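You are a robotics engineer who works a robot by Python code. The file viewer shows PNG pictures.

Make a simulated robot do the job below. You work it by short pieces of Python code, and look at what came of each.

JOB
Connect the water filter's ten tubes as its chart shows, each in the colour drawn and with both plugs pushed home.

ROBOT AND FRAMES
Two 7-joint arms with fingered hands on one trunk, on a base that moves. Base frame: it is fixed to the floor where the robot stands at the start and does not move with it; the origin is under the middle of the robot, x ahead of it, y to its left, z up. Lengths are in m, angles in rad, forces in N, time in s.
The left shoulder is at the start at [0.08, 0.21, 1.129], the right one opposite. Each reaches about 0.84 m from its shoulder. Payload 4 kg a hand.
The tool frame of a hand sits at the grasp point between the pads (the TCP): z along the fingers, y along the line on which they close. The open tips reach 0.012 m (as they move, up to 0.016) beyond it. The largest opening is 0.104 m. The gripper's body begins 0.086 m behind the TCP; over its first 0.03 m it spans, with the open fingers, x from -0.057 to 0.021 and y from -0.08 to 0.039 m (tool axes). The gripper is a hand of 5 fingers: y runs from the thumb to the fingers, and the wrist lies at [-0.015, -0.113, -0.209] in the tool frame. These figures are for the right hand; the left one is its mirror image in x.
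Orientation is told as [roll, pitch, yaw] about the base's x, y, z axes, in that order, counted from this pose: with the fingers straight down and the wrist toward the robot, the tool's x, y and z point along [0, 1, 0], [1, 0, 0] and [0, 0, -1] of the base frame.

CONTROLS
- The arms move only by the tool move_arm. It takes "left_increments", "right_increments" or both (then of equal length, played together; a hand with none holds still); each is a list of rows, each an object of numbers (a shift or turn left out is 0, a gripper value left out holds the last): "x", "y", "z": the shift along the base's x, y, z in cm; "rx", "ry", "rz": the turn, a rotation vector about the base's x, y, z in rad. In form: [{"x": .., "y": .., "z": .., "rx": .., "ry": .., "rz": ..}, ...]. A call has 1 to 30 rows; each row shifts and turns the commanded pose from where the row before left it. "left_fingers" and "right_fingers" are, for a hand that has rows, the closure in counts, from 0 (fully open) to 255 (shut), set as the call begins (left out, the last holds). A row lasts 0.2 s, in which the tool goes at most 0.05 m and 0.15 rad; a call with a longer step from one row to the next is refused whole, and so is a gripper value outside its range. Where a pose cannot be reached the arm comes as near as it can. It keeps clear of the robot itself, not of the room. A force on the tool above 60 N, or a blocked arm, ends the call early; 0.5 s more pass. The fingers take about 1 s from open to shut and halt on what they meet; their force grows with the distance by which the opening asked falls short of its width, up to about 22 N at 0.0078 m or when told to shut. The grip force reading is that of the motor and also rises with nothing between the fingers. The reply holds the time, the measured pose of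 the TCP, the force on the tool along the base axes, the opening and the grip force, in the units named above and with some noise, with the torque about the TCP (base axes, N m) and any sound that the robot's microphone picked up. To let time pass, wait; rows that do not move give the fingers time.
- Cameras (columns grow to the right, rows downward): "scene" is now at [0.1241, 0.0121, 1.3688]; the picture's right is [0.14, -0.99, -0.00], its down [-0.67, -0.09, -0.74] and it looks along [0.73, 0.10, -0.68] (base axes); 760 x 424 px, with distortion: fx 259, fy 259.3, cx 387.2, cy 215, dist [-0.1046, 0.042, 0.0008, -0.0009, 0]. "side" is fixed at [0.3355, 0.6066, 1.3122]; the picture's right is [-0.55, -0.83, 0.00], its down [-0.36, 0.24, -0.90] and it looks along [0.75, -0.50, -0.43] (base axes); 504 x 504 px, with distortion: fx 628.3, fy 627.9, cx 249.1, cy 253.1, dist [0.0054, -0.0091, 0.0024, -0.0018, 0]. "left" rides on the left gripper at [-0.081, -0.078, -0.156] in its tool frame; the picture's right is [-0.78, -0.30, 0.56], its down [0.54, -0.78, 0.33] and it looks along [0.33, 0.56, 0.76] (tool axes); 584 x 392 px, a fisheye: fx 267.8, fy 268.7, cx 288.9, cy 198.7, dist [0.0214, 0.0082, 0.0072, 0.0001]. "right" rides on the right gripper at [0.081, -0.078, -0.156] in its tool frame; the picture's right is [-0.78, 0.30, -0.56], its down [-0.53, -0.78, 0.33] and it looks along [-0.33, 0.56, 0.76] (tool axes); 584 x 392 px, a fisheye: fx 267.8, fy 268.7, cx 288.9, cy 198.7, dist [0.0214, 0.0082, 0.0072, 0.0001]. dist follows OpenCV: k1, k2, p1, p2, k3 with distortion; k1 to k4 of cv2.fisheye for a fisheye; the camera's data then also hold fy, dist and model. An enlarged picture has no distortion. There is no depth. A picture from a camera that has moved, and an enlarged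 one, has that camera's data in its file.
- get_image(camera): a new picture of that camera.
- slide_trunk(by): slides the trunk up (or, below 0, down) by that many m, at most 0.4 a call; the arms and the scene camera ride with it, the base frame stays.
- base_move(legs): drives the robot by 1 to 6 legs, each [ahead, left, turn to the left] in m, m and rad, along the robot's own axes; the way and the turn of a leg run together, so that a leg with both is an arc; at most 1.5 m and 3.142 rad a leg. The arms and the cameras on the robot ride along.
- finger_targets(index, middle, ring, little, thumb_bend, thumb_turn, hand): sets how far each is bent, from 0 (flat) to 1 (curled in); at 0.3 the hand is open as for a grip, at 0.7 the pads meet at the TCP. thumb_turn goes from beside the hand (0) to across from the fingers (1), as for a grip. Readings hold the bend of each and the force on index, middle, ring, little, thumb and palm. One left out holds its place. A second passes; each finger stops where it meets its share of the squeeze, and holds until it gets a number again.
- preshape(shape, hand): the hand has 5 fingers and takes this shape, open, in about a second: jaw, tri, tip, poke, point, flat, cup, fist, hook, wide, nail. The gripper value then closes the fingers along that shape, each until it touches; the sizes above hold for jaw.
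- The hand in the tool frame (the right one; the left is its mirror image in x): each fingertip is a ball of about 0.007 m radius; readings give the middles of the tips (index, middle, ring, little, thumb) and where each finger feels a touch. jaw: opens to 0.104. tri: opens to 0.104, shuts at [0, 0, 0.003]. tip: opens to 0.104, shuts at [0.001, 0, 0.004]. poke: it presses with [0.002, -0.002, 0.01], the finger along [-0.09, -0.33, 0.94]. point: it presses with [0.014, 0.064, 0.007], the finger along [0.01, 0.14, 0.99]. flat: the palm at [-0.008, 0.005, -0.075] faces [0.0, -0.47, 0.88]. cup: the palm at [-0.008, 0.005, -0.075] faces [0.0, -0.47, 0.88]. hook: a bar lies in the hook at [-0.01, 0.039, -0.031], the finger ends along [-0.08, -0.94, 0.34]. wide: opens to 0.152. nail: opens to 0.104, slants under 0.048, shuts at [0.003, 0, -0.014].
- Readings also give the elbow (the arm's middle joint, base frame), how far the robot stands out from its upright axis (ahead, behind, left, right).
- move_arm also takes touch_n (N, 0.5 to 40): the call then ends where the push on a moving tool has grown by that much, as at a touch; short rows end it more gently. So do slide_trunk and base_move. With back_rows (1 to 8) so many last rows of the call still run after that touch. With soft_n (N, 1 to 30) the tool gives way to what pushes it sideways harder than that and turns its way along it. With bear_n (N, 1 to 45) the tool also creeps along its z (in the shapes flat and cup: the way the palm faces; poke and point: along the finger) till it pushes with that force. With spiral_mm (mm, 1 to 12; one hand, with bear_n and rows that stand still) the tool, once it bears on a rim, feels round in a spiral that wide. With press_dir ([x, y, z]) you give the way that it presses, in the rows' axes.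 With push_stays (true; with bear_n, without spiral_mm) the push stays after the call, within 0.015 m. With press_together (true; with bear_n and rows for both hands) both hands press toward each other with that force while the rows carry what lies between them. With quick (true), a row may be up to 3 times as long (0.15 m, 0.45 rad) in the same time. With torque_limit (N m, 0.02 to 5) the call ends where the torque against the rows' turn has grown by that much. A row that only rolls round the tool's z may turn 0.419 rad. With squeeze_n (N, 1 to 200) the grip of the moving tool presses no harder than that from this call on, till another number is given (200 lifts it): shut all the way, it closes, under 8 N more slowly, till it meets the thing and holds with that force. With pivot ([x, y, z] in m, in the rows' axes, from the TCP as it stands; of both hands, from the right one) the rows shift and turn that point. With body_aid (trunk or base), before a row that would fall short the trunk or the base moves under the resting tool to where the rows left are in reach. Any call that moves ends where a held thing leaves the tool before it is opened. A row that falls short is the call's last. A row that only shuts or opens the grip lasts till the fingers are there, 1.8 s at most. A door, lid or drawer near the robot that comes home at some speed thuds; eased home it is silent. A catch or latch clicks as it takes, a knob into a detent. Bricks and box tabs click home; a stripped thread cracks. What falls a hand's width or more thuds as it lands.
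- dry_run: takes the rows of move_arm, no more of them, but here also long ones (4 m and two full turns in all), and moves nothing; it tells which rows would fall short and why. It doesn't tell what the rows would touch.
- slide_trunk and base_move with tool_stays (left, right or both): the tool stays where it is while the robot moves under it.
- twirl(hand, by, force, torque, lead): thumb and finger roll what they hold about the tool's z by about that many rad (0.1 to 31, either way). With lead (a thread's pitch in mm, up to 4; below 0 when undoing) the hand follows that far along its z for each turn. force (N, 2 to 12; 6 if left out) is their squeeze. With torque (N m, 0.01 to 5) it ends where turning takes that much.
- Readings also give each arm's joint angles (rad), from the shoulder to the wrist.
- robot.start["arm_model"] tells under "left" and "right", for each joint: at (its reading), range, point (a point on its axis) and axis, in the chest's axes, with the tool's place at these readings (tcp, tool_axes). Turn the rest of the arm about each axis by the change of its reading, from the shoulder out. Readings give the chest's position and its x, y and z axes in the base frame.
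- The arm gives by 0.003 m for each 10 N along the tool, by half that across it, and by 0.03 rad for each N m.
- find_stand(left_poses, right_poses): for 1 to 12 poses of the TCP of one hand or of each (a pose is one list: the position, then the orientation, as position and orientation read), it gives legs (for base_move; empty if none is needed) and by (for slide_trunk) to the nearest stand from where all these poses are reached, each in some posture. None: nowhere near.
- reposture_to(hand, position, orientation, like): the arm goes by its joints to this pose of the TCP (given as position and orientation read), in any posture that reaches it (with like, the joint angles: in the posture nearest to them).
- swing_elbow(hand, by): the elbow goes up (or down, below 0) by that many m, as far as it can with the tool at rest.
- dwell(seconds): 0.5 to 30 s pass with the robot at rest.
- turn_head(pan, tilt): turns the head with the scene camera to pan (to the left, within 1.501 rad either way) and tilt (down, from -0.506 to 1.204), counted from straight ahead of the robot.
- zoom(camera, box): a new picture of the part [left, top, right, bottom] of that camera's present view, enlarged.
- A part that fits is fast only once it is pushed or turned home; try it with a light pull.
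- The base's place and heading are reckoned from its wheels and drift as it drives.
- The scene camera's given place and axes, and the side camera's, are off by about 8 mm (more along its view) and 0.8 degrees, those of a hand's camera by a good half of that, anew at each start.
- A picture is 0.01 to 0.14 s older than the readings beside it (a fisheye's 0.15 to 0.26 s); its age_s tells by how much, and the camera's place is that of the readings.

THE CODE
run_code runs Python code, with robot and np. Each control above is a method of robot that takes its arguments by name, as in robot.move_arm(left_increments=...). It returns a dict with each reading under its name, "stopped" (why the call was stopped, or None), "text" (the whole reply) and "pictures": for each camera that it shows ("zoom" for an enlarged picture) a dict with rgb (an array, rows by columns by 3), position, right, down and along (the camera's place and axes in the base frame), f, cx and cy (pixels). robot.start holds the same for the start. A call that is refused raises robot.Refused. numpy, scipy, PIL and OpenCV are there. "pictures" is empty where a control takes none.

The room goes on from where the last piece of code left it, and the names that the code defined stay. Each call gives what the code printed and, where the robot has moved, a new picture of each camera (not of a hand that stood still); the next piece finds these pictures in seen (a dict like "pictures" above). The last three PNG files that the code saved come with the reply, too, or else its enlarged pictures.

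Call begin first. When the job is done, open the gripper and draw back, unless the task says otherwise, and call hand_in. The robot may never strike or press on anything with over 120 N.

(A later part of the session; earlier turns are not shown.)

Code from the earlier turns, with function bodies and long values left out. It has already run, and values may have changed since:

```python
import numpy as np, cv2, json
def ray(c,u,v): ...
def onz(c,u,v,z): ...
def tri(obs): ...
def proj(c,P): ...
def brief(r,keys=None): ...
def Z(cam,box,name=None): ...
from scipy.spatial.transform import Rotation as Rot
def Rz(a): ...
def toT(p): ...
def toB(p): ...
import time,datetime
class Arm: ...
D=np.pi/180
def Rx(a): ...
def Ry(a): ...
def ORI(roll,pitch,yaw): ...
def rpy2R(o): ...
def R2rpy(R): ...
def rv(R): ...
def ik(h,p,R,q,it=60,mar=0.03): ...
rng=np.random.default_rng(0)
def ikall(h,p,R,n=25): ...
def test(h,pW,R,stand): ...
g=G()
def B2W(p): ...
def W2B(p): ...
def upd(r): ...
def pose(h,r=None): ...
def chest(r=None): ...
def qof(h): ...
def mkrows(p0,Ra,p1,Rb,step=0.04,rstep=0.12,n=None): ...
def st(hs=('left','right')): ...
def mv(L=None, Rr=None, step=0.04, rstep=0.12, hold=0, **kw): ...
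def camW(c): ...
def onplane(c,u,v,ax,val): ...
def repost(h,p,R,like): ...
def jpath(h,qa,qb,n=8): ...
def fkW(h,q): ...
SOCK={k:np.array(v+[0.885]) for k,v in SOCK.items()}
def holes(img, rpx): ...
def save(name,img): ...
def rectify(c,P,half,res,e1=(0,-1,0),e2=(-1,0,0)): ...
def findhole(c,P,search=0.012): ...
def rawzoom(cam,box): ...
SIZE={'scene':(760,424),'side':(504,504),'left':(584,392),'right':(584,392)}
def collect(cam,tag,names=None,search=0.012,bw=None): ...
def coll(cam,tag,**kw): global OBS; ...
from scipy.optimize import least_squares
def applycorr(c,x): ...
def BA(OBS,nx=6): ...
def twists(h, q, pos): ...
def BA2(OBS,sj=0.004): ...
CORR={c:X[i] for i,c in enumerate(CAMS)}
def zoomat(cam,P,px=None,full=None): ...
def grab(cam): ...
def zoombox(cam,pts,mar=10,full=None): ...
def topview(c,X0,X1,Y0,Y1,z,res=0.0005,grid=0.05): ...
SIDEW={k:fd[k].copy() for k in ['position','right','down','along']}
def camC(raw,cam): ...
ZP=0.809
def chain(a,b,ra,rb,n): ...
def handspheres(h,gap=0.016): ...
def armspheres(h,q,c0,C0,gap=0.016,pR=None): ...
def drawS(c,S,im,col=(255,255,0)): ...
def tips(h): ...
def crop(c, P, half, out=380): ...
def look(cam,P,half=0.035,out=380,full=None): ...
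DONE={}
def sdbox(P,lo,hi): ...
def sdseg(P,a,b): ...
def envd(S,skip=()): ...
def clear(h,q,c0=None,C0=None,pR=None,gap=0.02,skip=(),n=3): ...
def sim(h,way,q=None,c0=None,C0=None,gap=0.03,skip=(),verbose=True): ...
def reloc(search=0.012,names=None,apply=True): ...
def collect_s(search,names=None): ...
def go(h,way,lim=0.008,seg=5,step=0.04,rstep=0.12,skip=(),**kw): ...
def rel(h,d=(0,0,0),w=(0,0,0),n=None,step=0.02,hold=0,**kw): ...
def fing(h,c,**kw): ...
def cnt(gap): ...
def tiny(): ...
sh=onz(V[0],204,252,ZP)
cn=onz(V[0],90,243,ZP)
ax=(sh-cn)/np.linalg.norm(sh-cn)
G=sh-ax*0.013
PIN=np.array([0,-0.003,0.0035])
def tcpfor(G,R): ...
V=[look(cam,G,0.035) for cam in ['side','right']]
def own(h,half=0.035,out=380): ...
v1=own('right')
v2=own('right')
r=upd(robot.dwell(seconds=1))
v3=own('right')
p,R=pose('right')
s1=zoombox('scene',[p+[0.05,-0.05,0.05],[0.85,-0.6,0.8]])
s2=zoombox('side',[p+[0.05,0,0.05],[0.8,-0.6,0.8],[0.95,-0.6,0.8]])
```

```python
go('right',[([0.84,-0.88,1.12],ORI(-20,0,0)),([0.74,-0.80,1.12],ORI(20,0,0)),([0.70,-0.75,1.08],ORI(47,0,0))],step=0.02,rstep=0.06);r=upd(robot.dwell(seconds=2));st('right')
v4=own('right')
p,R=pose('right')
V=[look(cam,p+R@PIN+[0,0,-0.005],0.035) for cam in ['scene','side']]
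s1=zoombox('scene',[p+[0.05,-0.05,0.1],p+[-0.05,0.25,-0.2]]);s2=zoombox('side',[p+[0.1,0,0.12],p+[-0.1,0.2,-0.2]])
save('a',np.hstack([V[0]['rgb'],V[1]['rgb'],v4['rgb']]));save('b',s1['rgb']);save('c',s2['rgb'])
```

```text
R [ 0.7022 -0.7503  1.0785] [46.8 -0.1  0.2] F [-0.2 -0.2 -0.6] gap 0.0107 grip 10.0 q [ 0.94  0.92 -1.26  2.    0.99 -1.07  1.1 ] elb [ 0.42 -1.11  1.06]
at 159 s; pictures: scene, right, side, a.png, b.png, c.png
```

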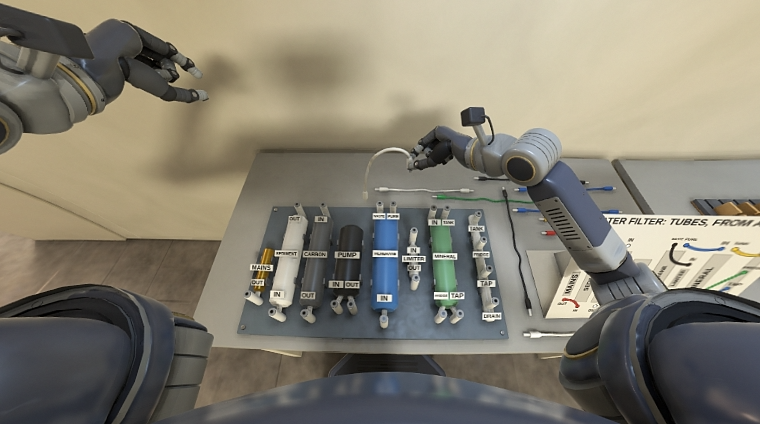

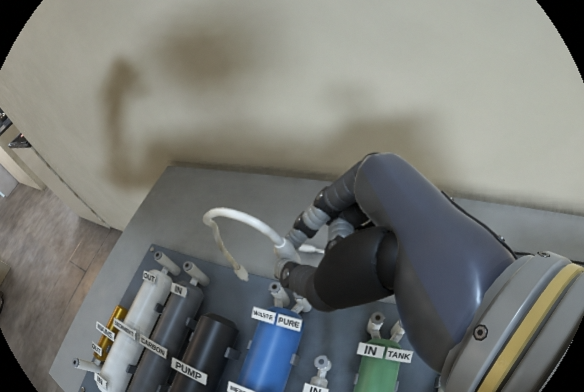

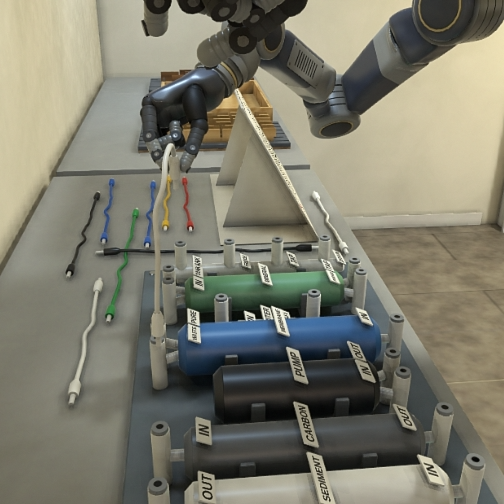

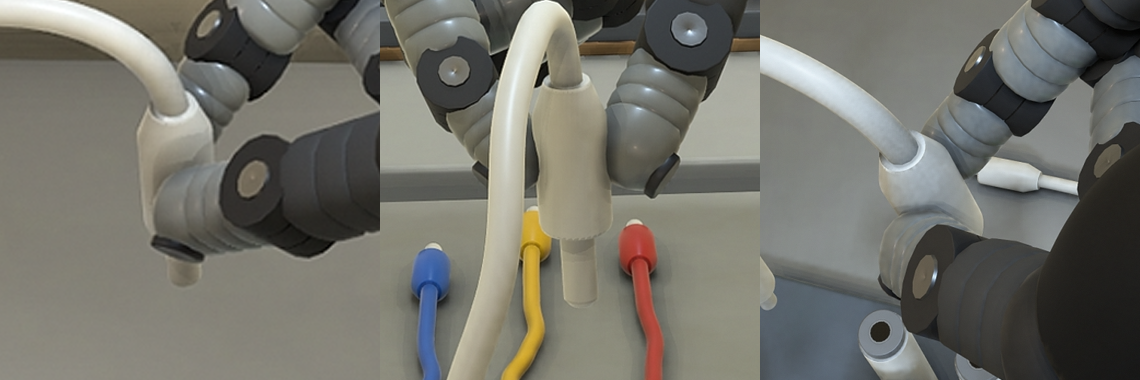

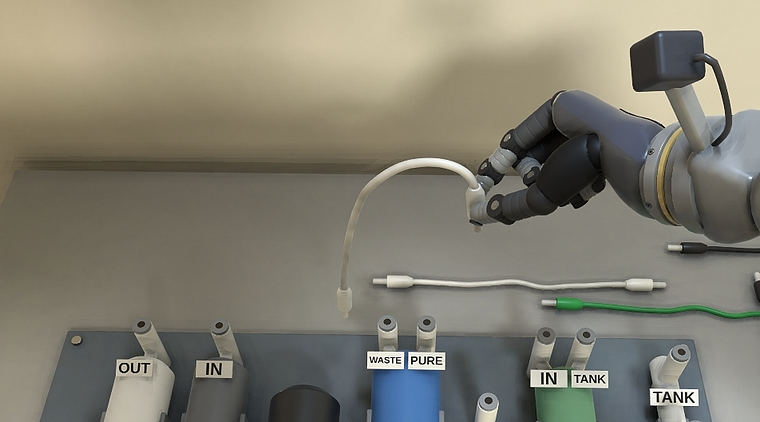

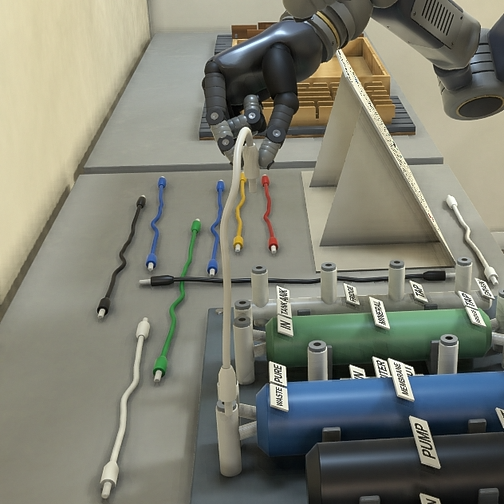

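```python
RS,RB,RC=0.0032,0.0069,0.0040;LS,LB,LC=0.016,0.022,0.030
def contour(c,S,A):
    # S,A: (n,3) shoulder centres and axes (toward the stem tip); returns pts (n,m,3), normals (n,m,3), valid (n,m), weight (m)
    v=c['position']-S;v/=np.linalg.norm(v,axis=1,keepdims=True)
    ca=(v*A).sum(1,keepdims=True);e1=np.cross(A,v);sa=np.linalg.norm(e1,axis=1,keepdims=True);e1/=sa;e2=np.cross(e1,A)  # e2 toward camera
    P=[];T=[];OK=[];Wt=[];one=np.ones(len(S),bool);ca_=ca[:,0];sa_=sa[:,0]
    for sg in(-1,1):
        for t in np.linspace(0.001,0.0148,9):
            P.append(S+A*t+sg*RS*e1);T.append(A);OK.append((ca_>0)|(t*sa_>np.sqrt(RB**2-RS**2)*np.abs(ca_)+0.0004));Wt.append(1.3)
        for t in np.linspace(-0.0215,-0.0005,11):
            P.append(S+A*t+sg*RB*e1);T.append(A);OK.append(one);Wt.append(1)
        for s in (0.25,0.5,0.75):
            P.append(S-A*(LB+s*(LC-LB))+sg*(RB+s*(RC-RB))*e1);T.append(-A*(LC-LB)+sg*(RC-RB)*e1);OK.append(sa_>0.55);Wt.append(1)
    side=np.where(ca<0,1,-1)
    for ph in np.linspace(-1.1,1.1,5):
        P.append(S+A*(LS-0.0004)+(RS-0.0004)*(np.cos(ph)*side*e2+np.sin(ph)*e1));T.append(-np.sin(ph)*side*e2+np.cos(ph)*e1);OK.append(one);Wt.append(1.3)
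    for ph in np.linspace(-1.25,1.25,9):
        P.append(S+RB*(np.cos(ph)*e2+np.sin(ph)*e1));T.append(-np.sin(ph)*e2+np.cos(ph)*e1);OK.append(one);Wt.append(1)
    for ph in np.linspace(-1.2,1.2,5):
        P.append(S-A*LC+RC*(np.cos(ph)*e2+np.sin(ph)*e1));T.append(-np.sin(ph)*e2+np.cos(ph)*e1);OK.append(ca_<0.2);Wt.append(0.5)
    return np.stack(P,1),np.stack(T,1),np.stack(OK,1),np.array(Wt)
def pin(c,P):
    Q=(P-c['position'])@np.stack([c['right'],c['down'],c['along']],1)
    return np.stack([c['f']*Q[...,0]/Q[...,2]+c['cx'],c.get('fy',c['f'])*Q[...,1]/Q[...,2]+c['cy']],-1),Q[...,2]
def occl(grow=0.0005):
    out=[]
    for h in ('left','right'):
        p,R=pose(h);H=handspheres(h,g.r[h+'_finger_gap']-0.003);out.append(np.c_[p+(H[:,:3]+[0,-0.002,0])@R.T,H[:,3]+grow])
    return np.vstack(out)
def visible(c,P,O):
    d=P-c['position'];L=np.linalg.norm(d,axis=-1,keepdims=True);d=d/L
    oc=O[:,:3]-c['position'];t=d@oc.T;dist2=(oc**2).sum(1)-t**2
    return ~((dist2<O[:,3]**2)&(t<L-0.003)&(t>0.03)).any(-1)
def basis(A):
    e=np.cross(A,[1,0,0] if abs(A[0])<0.8 else [0,1,0]);e/=np.linalg.norm(e);return e,np.cross(A,e)
def fitplug(V,S,A,sp=0.003,sa=0.08,zfix=None,N=1500,its=9,prior=None):
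    S=np.array(S,float);A=np.array(A,float);A/=np.linalg.norm(A);e1,e2=basis(A);O=occl()
    labs=[cv2.cvtColor(v['rgb'],cv2.COLOR_RGB2LAB).astype(np.float32) for v in V]
    mu=np.zeros(5);sp=np.ones(3)*sp;C=np.diag(np.r_[sp,sa,sa]**2);s0=np.r_[sp,sa,sa]
    def un(x):
        s=S+x[:,:3];a=A+x[:,3:4]*e1+x[:,4:5]*e2
        if zfix is not None: s[:,2]=zfix;a[:,2]=0
        return s,a/np.linalg.norm(a,axis=1,keepdims=True)
    for it in range(its):
        smm=[0.7,0.6,0.5,0.4,0.35,0.3,0.25,0.25,0.22,0.22,0.22,0.22][it]*1e-3
        x=rng.multivariate_normal(mu,C,N*(4 if it==0 else 1));x[0]=mu;s,a=un(x);sc=np.zeros(len(x));parts=[]
        for v,lab in zip(V,labs):
            k=v['f']/((S-v['position'])@v['along']);sg=smm*k
            b=cv2.GaussianBlur(lab,(0,0),sg);gx=cv2.Sobel(b,cv2.CV_32F,1,0)*sg/8*2.5;gy=cv2.Sobel(b,cv2.CV_32F,0,1)*sg/8*2.5
            P,T,OK,Wt=contour(v,s,a);vis=visible(v,P[0],O)
            uv,_=pin(v,P);t=pin(v,P+T*1e-3/np.linalg.norm(T,axis=-1,keepdims=True))[0]-uv;t/=np.linalg.norm(t,axis=-1,keepdims=True)+1e-9
            uv=uv.astype(np.float32);X=cv2.remap(gx,uv[...,0],uv[...,1],cv2.INTER_LINEAR);Y=cv2.remap(gy,uv[...,0],uv[...,1],cv2.INTER_LINEAR)
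            gn=np.linalg.norm(-X*t[...,1:]+Y*t[...,:1],axis=-1);gt=np.linalg.norm(X*t[...,:1]+Y*t[...,1:],axis=-1)
            e=np.maximum(gn-gt,0);e=e/(e+18);w=OK[0]*vis*Wt
            parts.append((e*w).sum(1));sc+=parts[-1]
        sc-=0.4*((x/s0)**2).sum(1)
        if prior is not None: sc-=prior(s,a)
        i=np.argsort(-sc)[:40];mu=x[i].mean(0) if it>1 else x[i[:12]].mean(0);C=np.cov((x[i]-mu).T)*1.5+np.diag(np.r_[[1e-4]*3,0.003,0.003]**2)
    s,a=un(mu[None]);return s[0],a[0],[round(float(p[i[0]]),1) for p in parts]
def drawplug(v,S,A,im=None,col=(255,0,255)):
    im=v['rgb'].copy() if im is None else im
    P,T,OK,_=contour(v,np.array([S]),np.array([A]));uv=pin(v,P[0])[0];vis=visible(v,P[0],occl())
    for (u,w),ok,vi in zip(uv,OK[0],vis):
        if ok: cv2.circle(im,(int(u*16),int(w*16)),18,col if vi else (0,160,255),-1,cv2.LINE_AA,4)
    return im
def tilt(A): return (np.array([A[0],A[1]])/-A[2]/D).round(1)
V3=[V[0],V[1],v4]
t=time.time();S_,A_,sc=fitplug(V3,p+R@PIN+[0,0,-0.012],[0,0,-1]);print(S_,A_,tilt(A_),sc,time.time()-t)
print('in tool',R.T@(S_-p),R.T@A_)
save('a',np.hstack([drawplug(v,S_,A_) for v in V3]))
print(clear('right',qof('right')))
r=upd(robot.swing_elbow(hand='right',by=0.2));st('right')
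```

```text
[ 0.6984 -0.7464  1.065 ] [-0.0038 -0.1275 -0.9918] [-0.2 -7.4] [17.0, 23.8, 2.4] 2.3010220527648926
in tool [-0.0071 -0.0038  0.0121] [-0.8098 -0.0063  0.5867]
[(0.07, 'arm', 'chart'), (0.073, 'arm', 'fin'), (0.156, 'arm', 'sock')]
R [ 0.7001 -0.749   1.0798] [47.2 -0.1  0.3] F [ 0.1 -0.9 -0.3] gap 0.0106 grip 9.5 q [ 0.99  1.63 -1.74  2.    1.09 -0.46  1.61] elb [ 0.45 -1.17  1.26]
at 161 s; pictures: scene, side, a.png
```

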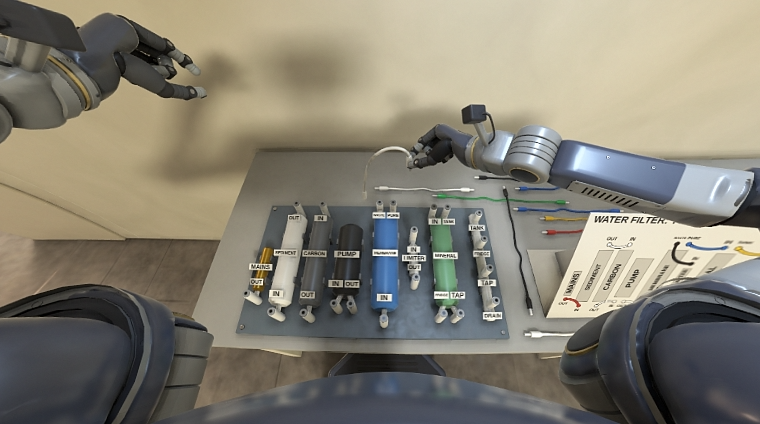

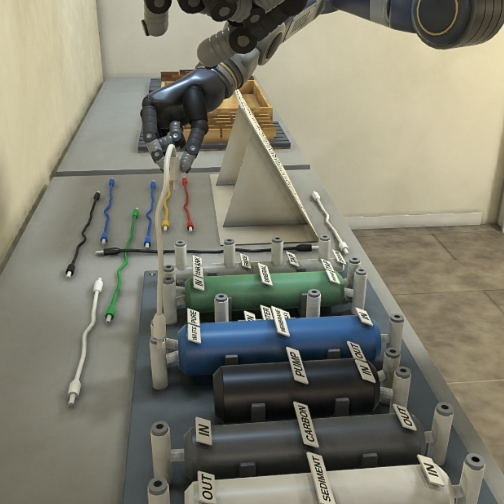

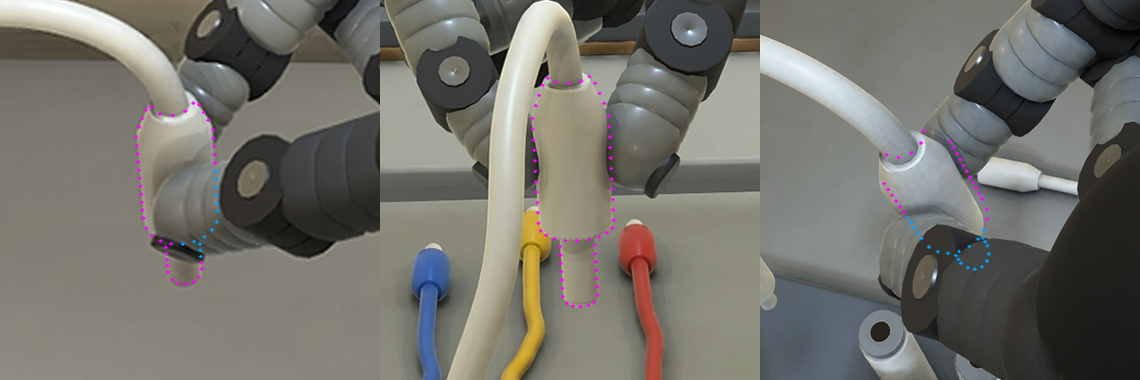

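```python
HOLD={'right':(R.T@(S_-p),R.T@A_)}
def held(h):
    p,R=pose(h);return p+R@HOLD[h][0],R@HOLD[h][1]
go('right',([0.68,-0.68,1.17],ORI(45,0,0)),step=0.02);r=upd(robot.dwell(seconds=3));st('right')
P=np.array([0.70,-0.57,1.04])
V=[look(cam,P,0.06) for cam in ['scene','side']]
S,A=held('right')
Vh=[look(cam,S,0.035) for cam in ['scene','side']]
S_,A_,sc=fitplug(Vh,S,A);p,R=pose('right');print(S_-S,tilt(A_),sc,R.T@A_)
save('a',np.hstack([v['rgb'] for v in V]+[drawplug(Vh[0],S_,A_)]))
```

```text
R [ 0.6801 -0.6812  1.17  ] [44.9  0.3 -0.1] F [-0.1  0.3 -0.2] gap 0.0106 grip 9.7 q [ 0.77  1.76 -1.42  2.02  1.21 -0.82  1.78] elb [ 0.5  -1.13  1.3 ]
[ 0.0017  0.0001 -0.0003] [ -1.5 -10.7] [18.9, 26.2] [-0.8236 -0.0196  0.5668]
at 168 s; pictures: scene, right, side, a.png
```

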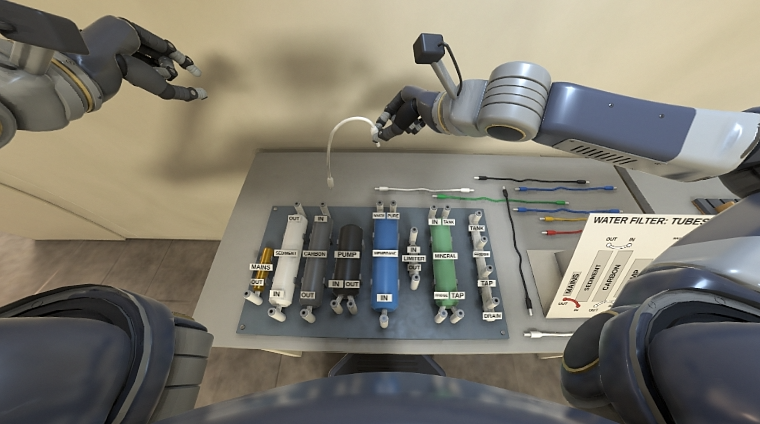

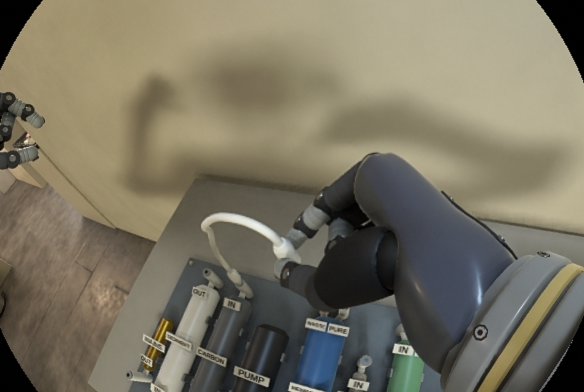

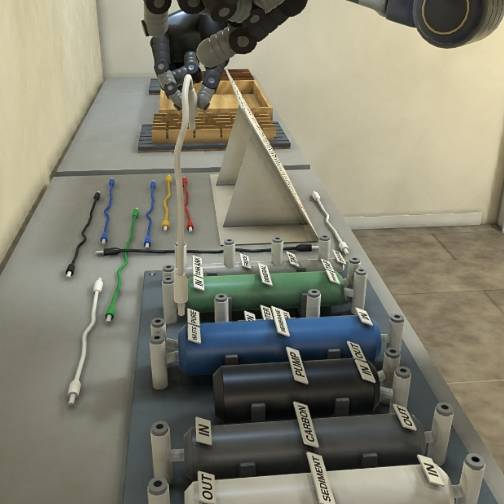

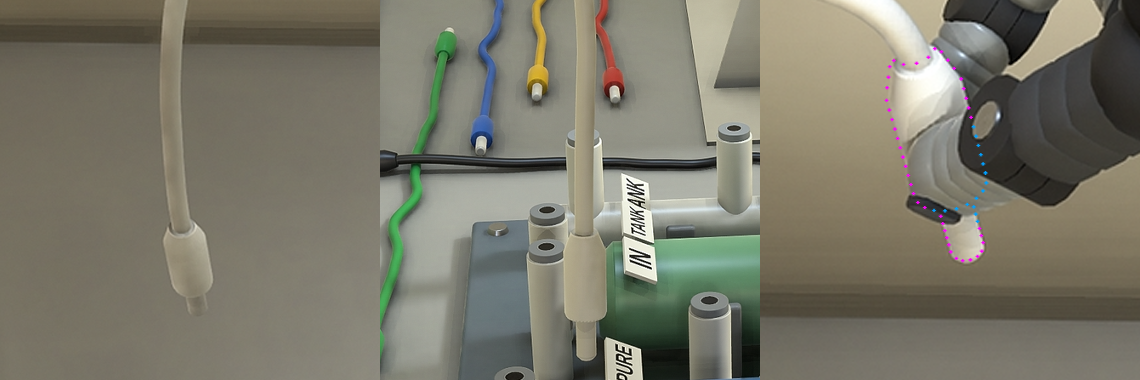

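```python
def clickplug(V,tipuv,topuv):
    a=tri([(v,*u) for v,u in zip(V,tipuv)])[0];b=tri([(v,*u) for v,u in zip(V,topuv)])[0]
    A=(a-b)/np.linalg.norm(a-b);return (a+b)/2+A*0.007,A
S,A=clickplug(V,[(197,311),(206,357)],[(182,228),(205,238)])
S,A,sc=fitplug(V,S,A,0.0015,0.04);print(S,tilt(A),sc);FREE=(S,A)
def graspR(h,A,yaw,beta=45):
    # tool orientation whose stem direction (little-finger side, beta from z) lies along A
    R=ORI(beta if h=='right' else -beta,0,yaw);d=np.array([0,0,-1.])
    w=np.cross(d,A);s=np.linalg.norm(w)
    return R if s<1e-6 else Rot.from_rotvec(w/s*np.arctan2(s,d@A)).as_matrix()@R
RL=graspR('left',A,10,42);G=S-A*0.013
side=RL@np.array([-np.cos(42*D),0,np.sin(42*D)]);print(side)
pre=tcpfor(G-side*0.04,RL)
sim('left',[([0.66,-0.42,1.15],ORI(-35,0,10)),(pre,RL)])
fing('left',cnt(0.034))
go('left',[([0.66,-0.42,1.15],ORI(-35,0,10)),(pre,RL)]);st()
V=[look(cam,G-side*0.015,0.045) for cam in ['scene','side','left','right']]
T=tips('left')[[0,4]]+RL@[0,-0.003,0]
save('a',np.hstack([drawS(v,np.c_[T,[0.007]*2],drawplug(v,S,A)) for v in V]))
```

```text
[ 0.6969 -0.5635  0.9989] [1.5 3.7] [24.6, 37.3]
[ 0.1744 -0.9829 -0.0592]
l [ 0.66 -0.42  1.15] ok [ 1.56  1.41 -1.17  1.95  1.67 -1.15  0.73] elb [ 0.28 -0.2   1.19] [('tips-sock', 0.257), ('tips-cart', 0.266), ('hand-sock', 0.277)]
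l [ 0.692 -0.522  1.017] ok [ 1.41  1.08 -1.6   2.03  1.03 -0.83  1.  ] elb [ 0.31 -0.23  1.1 ] [('tips-sock', 0.122), ('hand-sock', 0.131), ('tips-cart', 0.133)]
L [ 0.6944 -0.5241  1.0155] [-38.5  -2.1   9.7] F [ 0.4 -0.7  0.5] gap 0.0334 grip 0.1 q [ 1.41  1.08 -1.59  2.04  1.03 -0.85  0.99] elb [ 0.31 -0.23  1.1 ]
R [ 0.6812 -0.6804  1.1708] [44.9  0.3 -0.1] F [-0.4  0.4  0.5] gap 0.0106 grip 9.7 q [ 0.77  1.77 -1.41  2.02  1.23 -0.82  1.78] elb [ 0.49 -1.13  1.3 ]
at 174 s; pictures: scene, left, side, a.png
```

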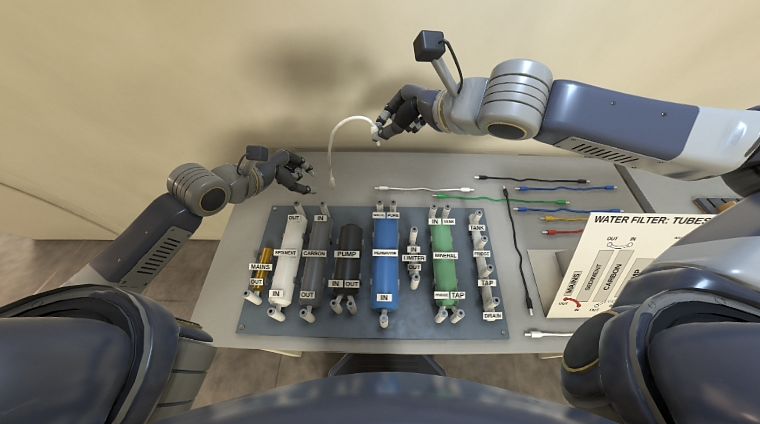

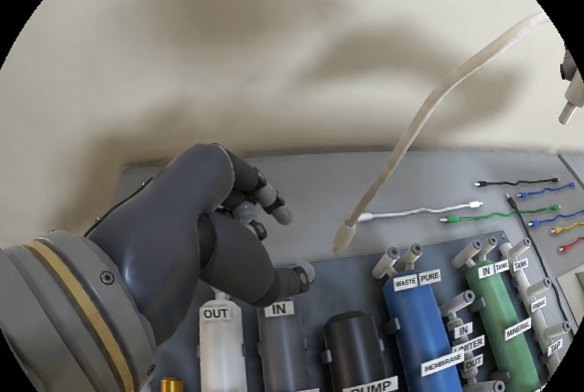

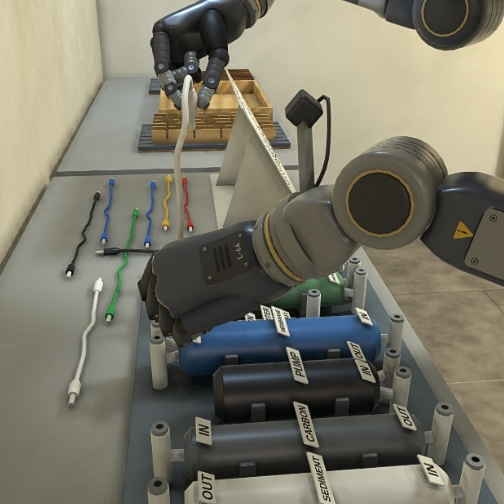

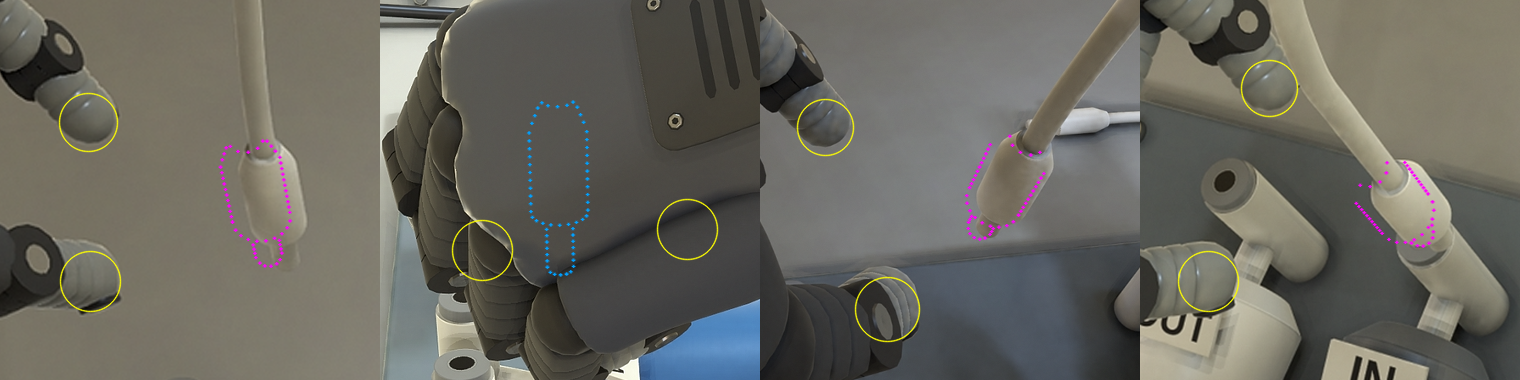

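```python
S,A=FREE;S=S+[0,-0.004,0]
for i in range(5):
    V=[look(cam,S,0.035) for cam in ['scene','left','right']]
    S,A,sc=fitplug(V,S,A,0.002,0.04);print(g.r['time_s'],S,tilt(A),sc)
    if i<4: r=upd(robot.dwell(seconds=0.5))
save('a',np.hstack([drawplug(v,S,A) for v in V]))
```

```text
173.5 [ 0.6983 -0.5667  0.9957] [1.8 2.5] [18.0, 15.5, 21.1]
174.2 [ 0.6983 -0.5667  0.9952] [1.6 2.8] [19.3, 15.4, 22.0]
174.7 [ 0.6983 -0.5667  0.9951] [1.6 2.6] [19.7, 16.1, 21.6]
175.2 [ 0.6983 -0.5667  0.9951] [1.7 2.7] [19.4, 16.2, 22.4]
175.8 [ 0.6983 -0.5667  0.9951] [1.6 2.7] [18.8, 15.8, 21.8]
at 176 s; pictures: scene, side, a.png
```

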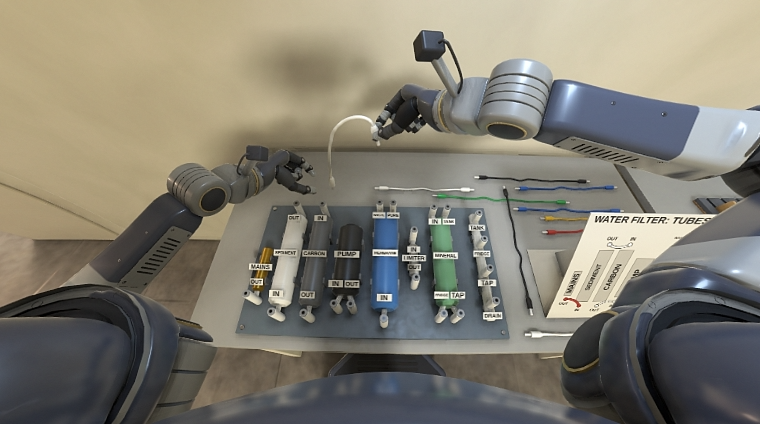

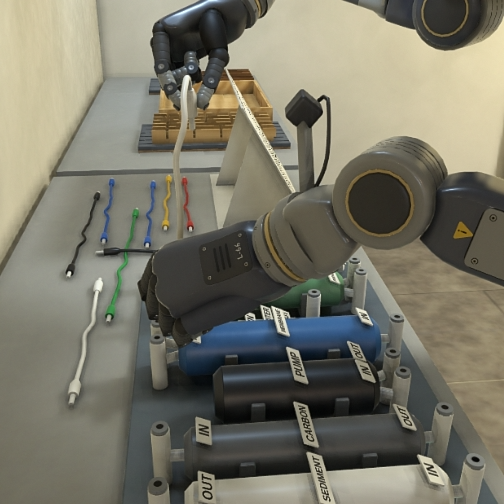

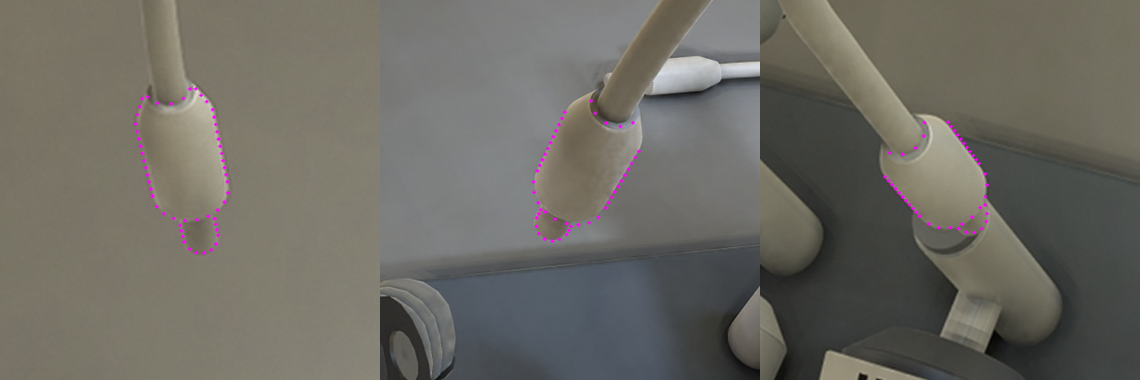

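```python
PINH={'right':np.array([0,-0.003,0.0035]),'left':np.array([0,-0.0015,0.0035])}
def tcpfor(G,R,h='right'): return np.array(G)-R@PINH[h]
G=S-A*0.013;RL=graspR('left',A,10,42)
go('left',[(tcpfor(G-side*0.03,RL,'left'),RL),(tcpfor(G,RL,'left'),RL)],step=0.01);st('left')
V=[look(cam,G,0.035) for cam in ['scene','left','right']]
S,A,sc=fitplug(V,S,A,0.001,0.03);print(S,tilt(A),sc)
p,R=pose('left');print('G in tool',R.T@(S-A*0.013-p))
T=tips('left')[[0,4]]+RL@[0,-0.0015,0]
save('a',np.hstack([drawS(v,np.c_[T,[0.007]*2],drawplug(v,S,A)) for v in V]))
```

```text
L [ 0.6987 -0.5643  1.0112] [-39.5  -2.2  10.1] F [ 0.7  0.4 -0.2] gap 0.0334 grip 0.0 q [ 1.3   1.   -1.6   2.05  0.85 -0.88  1.15] elb [ 0.34 -0.25  1.08]
[ 0.6982 -0.5666  0.9948] [1.5 3.7] [15.3, 16.2, 24.7]
G in tool [-0.0001 -0.0015  0.0044]
at 178 s; pictures: scene, left, side, a.png
```

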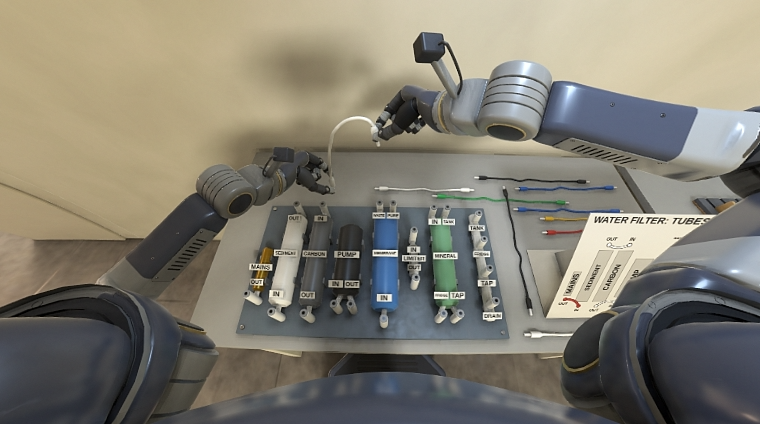

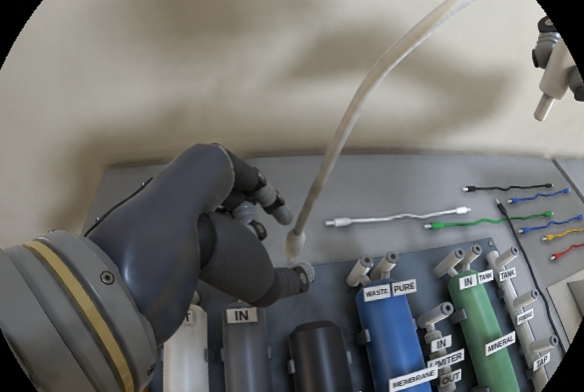

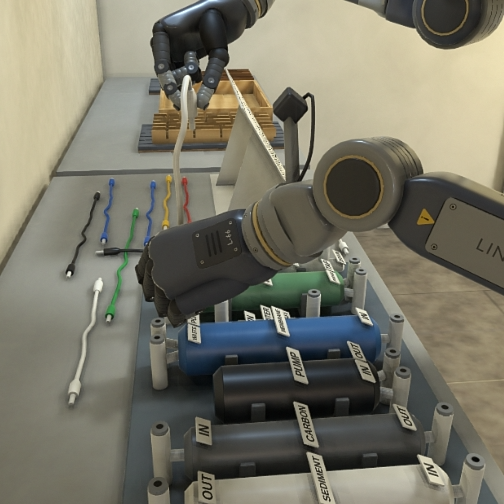

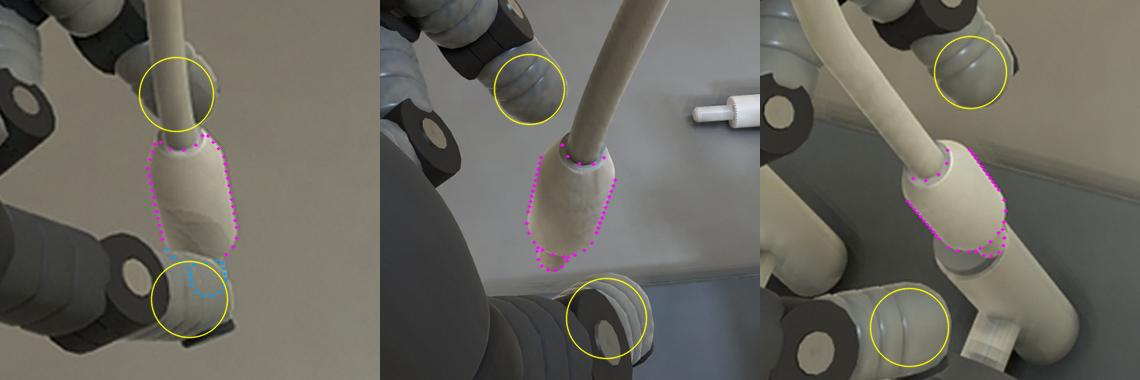

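```python
r=fing('left',255);st('left');print(r['left_finger forces'],r['left_touch'],r['left_fingertips'])
V=[look(cam,G,0.035) for cam in ['scene','left','right']]
S,A,sc=fitplug(V,S,A,0.0015,0.05);print(S,tilt(A),sc)
p,R=pose('left');HOLD['left']=(R.T@(S-p),R.T@A);print(HOLD['left'])
save('a',np.hstack([drawplug(v,S,A) for v in V]))
go('right',([0.70,-0.68,1.01],ORI(50,0,0)),step=0.02);st()
S,A=held('right');V=[look(cam,S,0.035) for cam in ['scene','left','right']]
S,A,sc=fitplug(V,S,A,0.0015,0.06);print(S,tilt(A),sc)
p,R=pose('right');HOLD['right']=(R.T@(S-p),R.T@A);print(HOLD['right'])
save('b',np.hstack([drawplug(v,S,A) for v in V]))
```

```text
L [ 0.6988 -0.5642  1.0113] [-39.5  -2.2  10.1] F [ 0.2  0.1 -0.4] gap 0.0074 grip 22.2 q [ 1.3   1.   -1.6   2.05  0.85 -0.88  1.15] elb [ 0.34 -0.24  1.08]
[18.5, 0.1, 0.1, 0.0, 18.4, 0.1] [[-0.0017, 0.0055, 0.0041], None, None, None, [-0.0004, -0.0076, 0.0035]] [[-0.0009, 0.0083, 0.0045], [0.0095, -0.0034, -0.0524], [0.0249, -0.007, -0.0602], [0.036, -0.0074, -0.0663], [0.0001, -0.0129, 0.0018]]
[ 0.6963 -0.5679  0.9949] [1.4 3.5] [19.2, 9.0, 14.5]
(array([ 0.0078, -0.0037,  0.0146]), array([ 0.6778, -0.0028,  0.7352]))
L [ 0.6997 -0.5642  1.0114] [-39.5  -2.2  10.1] F [-0.3  0.3  0.3] gap 0.0072 grip 22.2 q [ 1.3   1.   -1.6   2.05  0.84 -0.88  1.15] elb [ 0.34 -0.24  1.08]
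R [ 0.6986 -0.6801  1.0085] [49.7 -0.2 -0.1] F [ 1.2 -0.3  0.7] gap 0.0096 grip 9.5 q [ 0.81  1.25 -1.79  1.92  0.57 -0.57  1.84] elb [ 0.48 -1.13  1.15]
[ 0.6964 -0.6748  0.9972] [-0.7 -1.4] [5.7, 24.3, 9.3]
(array([-0.0052, -0.0023,  0.0114]), array([-0.7781, -0.0159,  0.6279]))
at 183 s; pictures: scene, right, left, side, a.png, b.png
```

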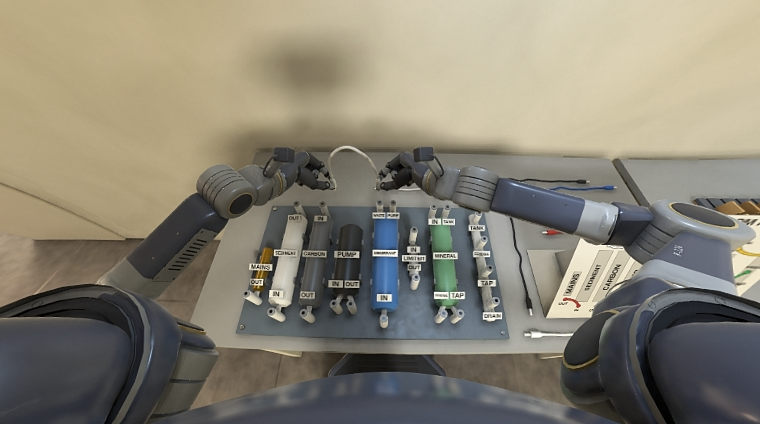

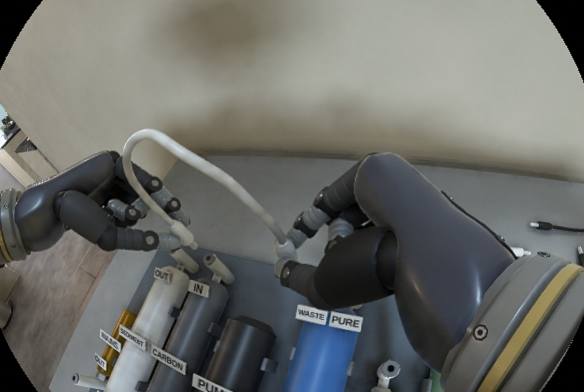

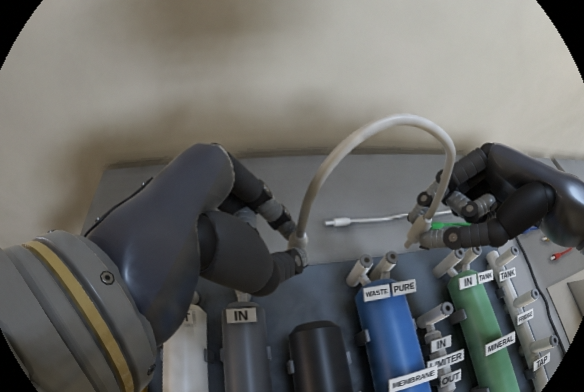

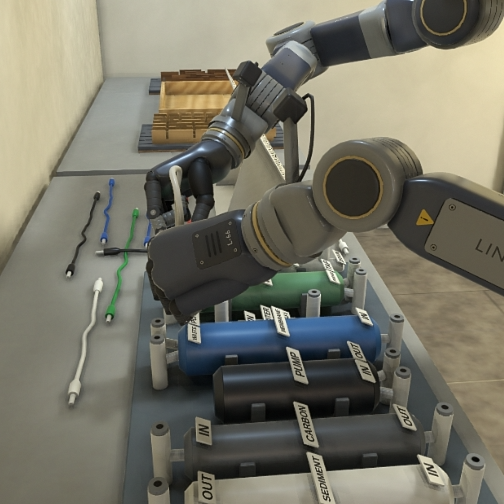

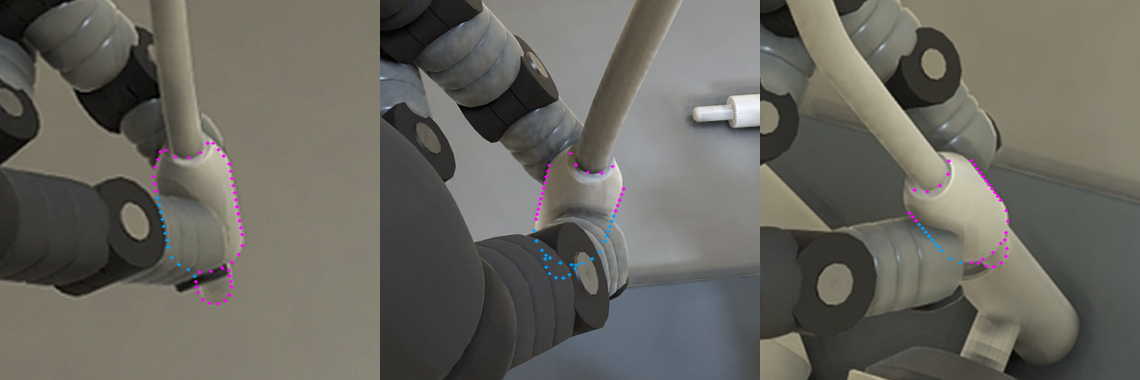

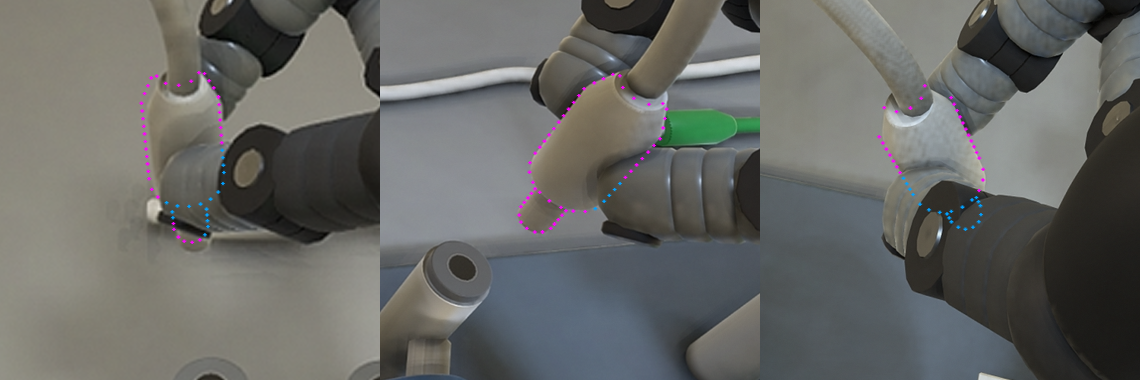

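```python
g.fix={}
def camC(raw,cam):
    if cam=='side':
        d=dict(raw);d.update(SIDEW);return d
    c=applycorr(camW(raw),CORR[cam])
    f=g.fix.get(cam)
    if f is not None and np.linalg.norm(raw['position']-f[0])<0.0004 and np.linalg.norm(raw['along']-f[1])<0.0008: c=applycorr(c,f[2])
    return c
def camfix(cam,near,nmax=6,verbose=True):
    g.fix.pop(cam,None)
    raw=robot.get_image(camera=cam)['pictures'][cam];c=camC(raw,cam);W,H=SIZE[cam];O=occl(0.002)
    ks=[]
    for k in sorted(SOCK,key=lambda k:np.linalg.norm(SOCK[k]-near)):
        if k in DONE or (SOCK[k]-c['position'])@c['along']<0.06: continue
        u,v=proj(c,SOCK[k])[0]
        if 12<u<W-12 and 12<v<H-12 and visible(c,SOCK[k][None],O)[0] and (cam=='scene' or np.hypot(u-c['cx'],v-c['cy'])<270): ks.append(k)
    obs=[];todo=ks[:nmax+3];bw={'scene':150,'left':130,'right':130}[cam];bh=bw*H/W if cam=='scene' else bw
    nz=0
    while todo and len(obs)<nmax and nz<4:
        uv={k:proj(c,SOCK[k])[0] for k in todo};grp=[todo[0]]
        for k in todo[1:]:
            a=np.array([uv[j] for j in grp+[k]])
            if np.ptp(a[:,0])<bw-30 and np.ptp(a[:,1])<bh-30: grp.append(k)
        a=np.array([uv[j] for j in grp]);m=(a.min(0)+a.max(0))/2
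        x0=np.clip(m[0]-bw/2,0,W-bw);y0=np.clip(m[1]-bh/2,0,H-bh)
        z=camC(rawzoom(cam,[x0,y0,x0+bw,y0+bh]),cam);nz+=1
        for k in grp:
            todo.remove(k);f=findhole(z,SOCK[k],0.005)
            if f and f[2]>0.92 and 0.0032<f[3]<0.004: obs.append((k,(f[1]-[z['cx'],z['cy']])/z['f']))
    if not obs:
        print(cam,'no holes');return c
    M=np.stack([c['right'],c['down'],c['along']],1);Q=np.array([(SOCK[k]-c['position'])@M for k,_ in obs]);xy=np.array([o[1] for o in obs])
    def res(x):
        q=(Q-x[:3])@Rot.from_rotvec(x[3:]).as_matrix()
        return np.r_[((q[:,:2]/q[:,2:]-xy)*q[:,2:]).ravel()/0.00015,x[:3]/0.001,x[3:]/0.0025]
    s=least_squares(res,np.zeros(6),x_scale=0.001,loss='soft_l1',f_scale=2)
    g.fix[cam]=(raw['position'],raw['along'],s.x)
    if verbose: print(' fix',cam,len(obs),(s.x*1000).round(1),'rms',round(float(res(s.x)[:-6].std()*0.15),2),end=';')
    return camC(raw,cam)
def upright(h,yaw=None,A=None):
    # tool orientation that puts the held plug's axis straight down
    p,R=pose(h);a=HOLD[h][1]
    if yaw is not None: R=ORI(45 if h=='right' else -45,0,yaw)
    A=R@a;d=np.array([0,0,-1.]);w=np.cross(A,d);s=np.linalg.norm(w)
    return R if s<1e-6 else Rot.from_rotvec(w/s*np.arctan2(s,d@A)).as_matrix()@R
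def over(h,k,dz,yaw=None,off=(0,0)):
    R=upright(h,yaw);return SOCK[k]+[off[0],off[1],LS+dz]-R@HOLD[h][0],R
def measure(h,cams=None,k=None,sp=0.0015,sa=0.04,name='a',half=0.035):
    S,A=held(h);o='left' if h=='right' else 'right';cams=cams or ['scene',o]
    V=[]
    for cam in cams:
        full=camfix(cam,SOCK[k] if k else S) if cam!='side' else None
        V.append(look(cam,S+A*0.004,half,full=full))
    S1,A1,sc=fitplug(V,S,A,sp,sa);p,R=pose(h);HOLD[h]=(R.T@(S1-p),R.T@A1);tip=S1+A1*LS
    print('\n',h,'moved',((S1-S)*1000).round(1),'tilt',tilt(A1),'beta',round(np.arccos(HOLD[h][1][2])/D,1),sc,('tip-hole mm',((tip-SOCK[k])*1000).round(1)) if k else tip)
    ims=[]
    for v in V:
        im=drawplug(v,S1,A1)
        if k:
            for u,w in pin(v,SOCK[k]+0.0036*np.array([[np.cos(a),np.sin(a),0] for a in np.arange(0,6.28,0.52)]))[0]: cv2.circle(im,(int(u*16),int(w*16)),16,(0,255,0),-1,cv2.LINE_AA,4)
        ims.append(im)
    save(name,np.hstack(ims));g.V=V
    return S1,A1
wl=over('left','sedO',0.03,10,(0,0.01));wr=over('right','carI',0.03,-10)
sim('left',wl);sim('right',wr)
r=mv(L=wl,Rr=wr,step=0.015,rstep=0.05);st()
go('right',over('right','carI',0.008),step=0.01)
S,A=measure('right',['scene','left'],'carI')
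```

```text
l [ 0.727 -0.425  0.946] ok [ 1.49  1.05 -1.65  1.62  1.57 -0.69  0.33] elb [ 0.29 -0.23  1.09] [('tips-sock', 0.054), ('tips-cart', 0.063), ('hand-sock', 0.069)]
r [ 0.725 -0.52   0.941] ok [ 0.14  0.88 -1.51  1.48  0.02 -0.84  2.16] elb [ 0.52 -0.96  1.05] [('arm-chart', 0.024), ('arm-fin', 0.037), ('tips-sock', 0.049)]
STOP: stopped in row 12 (left hand): the held thing left the tool; the commanded pose is now the measured one
L [ 0.7237 -0.4439  0.9534] [-42.5  -0.1  10. ] F [-0.4  0.3 -0.3] gap 0.0 grip 5.0 q [ 1.5   1.04 -1.66  1.69  1.47 -0.69  0.43] elb [ 0.29 -0.23  1.09]
R [ 0.7211 -0.5514  0.954 ] [51.1 -0.9 -8.4] F [-0.3 -0.1 -0.3] gap 0.0096 grip 9.5 q [ 0.29  0.89 -1.57  1.6   0.08 -0.82  2.09] elb [ 0.52 -1.    1.06]
STOPPED stopped in row 12 (left hand): the held thing left the tool; the commanded pose is now the measured one
 fix scene 6 [ 0.1  0.5  0.   1.2 -0.5 -0. ] rms 0.04;left no holes

 right moved [ 0.6 -1.2  0.1] tilt [-0.6 -2. ] beta 53.0 [0.0, 21.1] ('tip-hole mm', array([-1.7, -0.6,  8.3]))
at 192 s; pictures: scene, right, left, side, a.png
```

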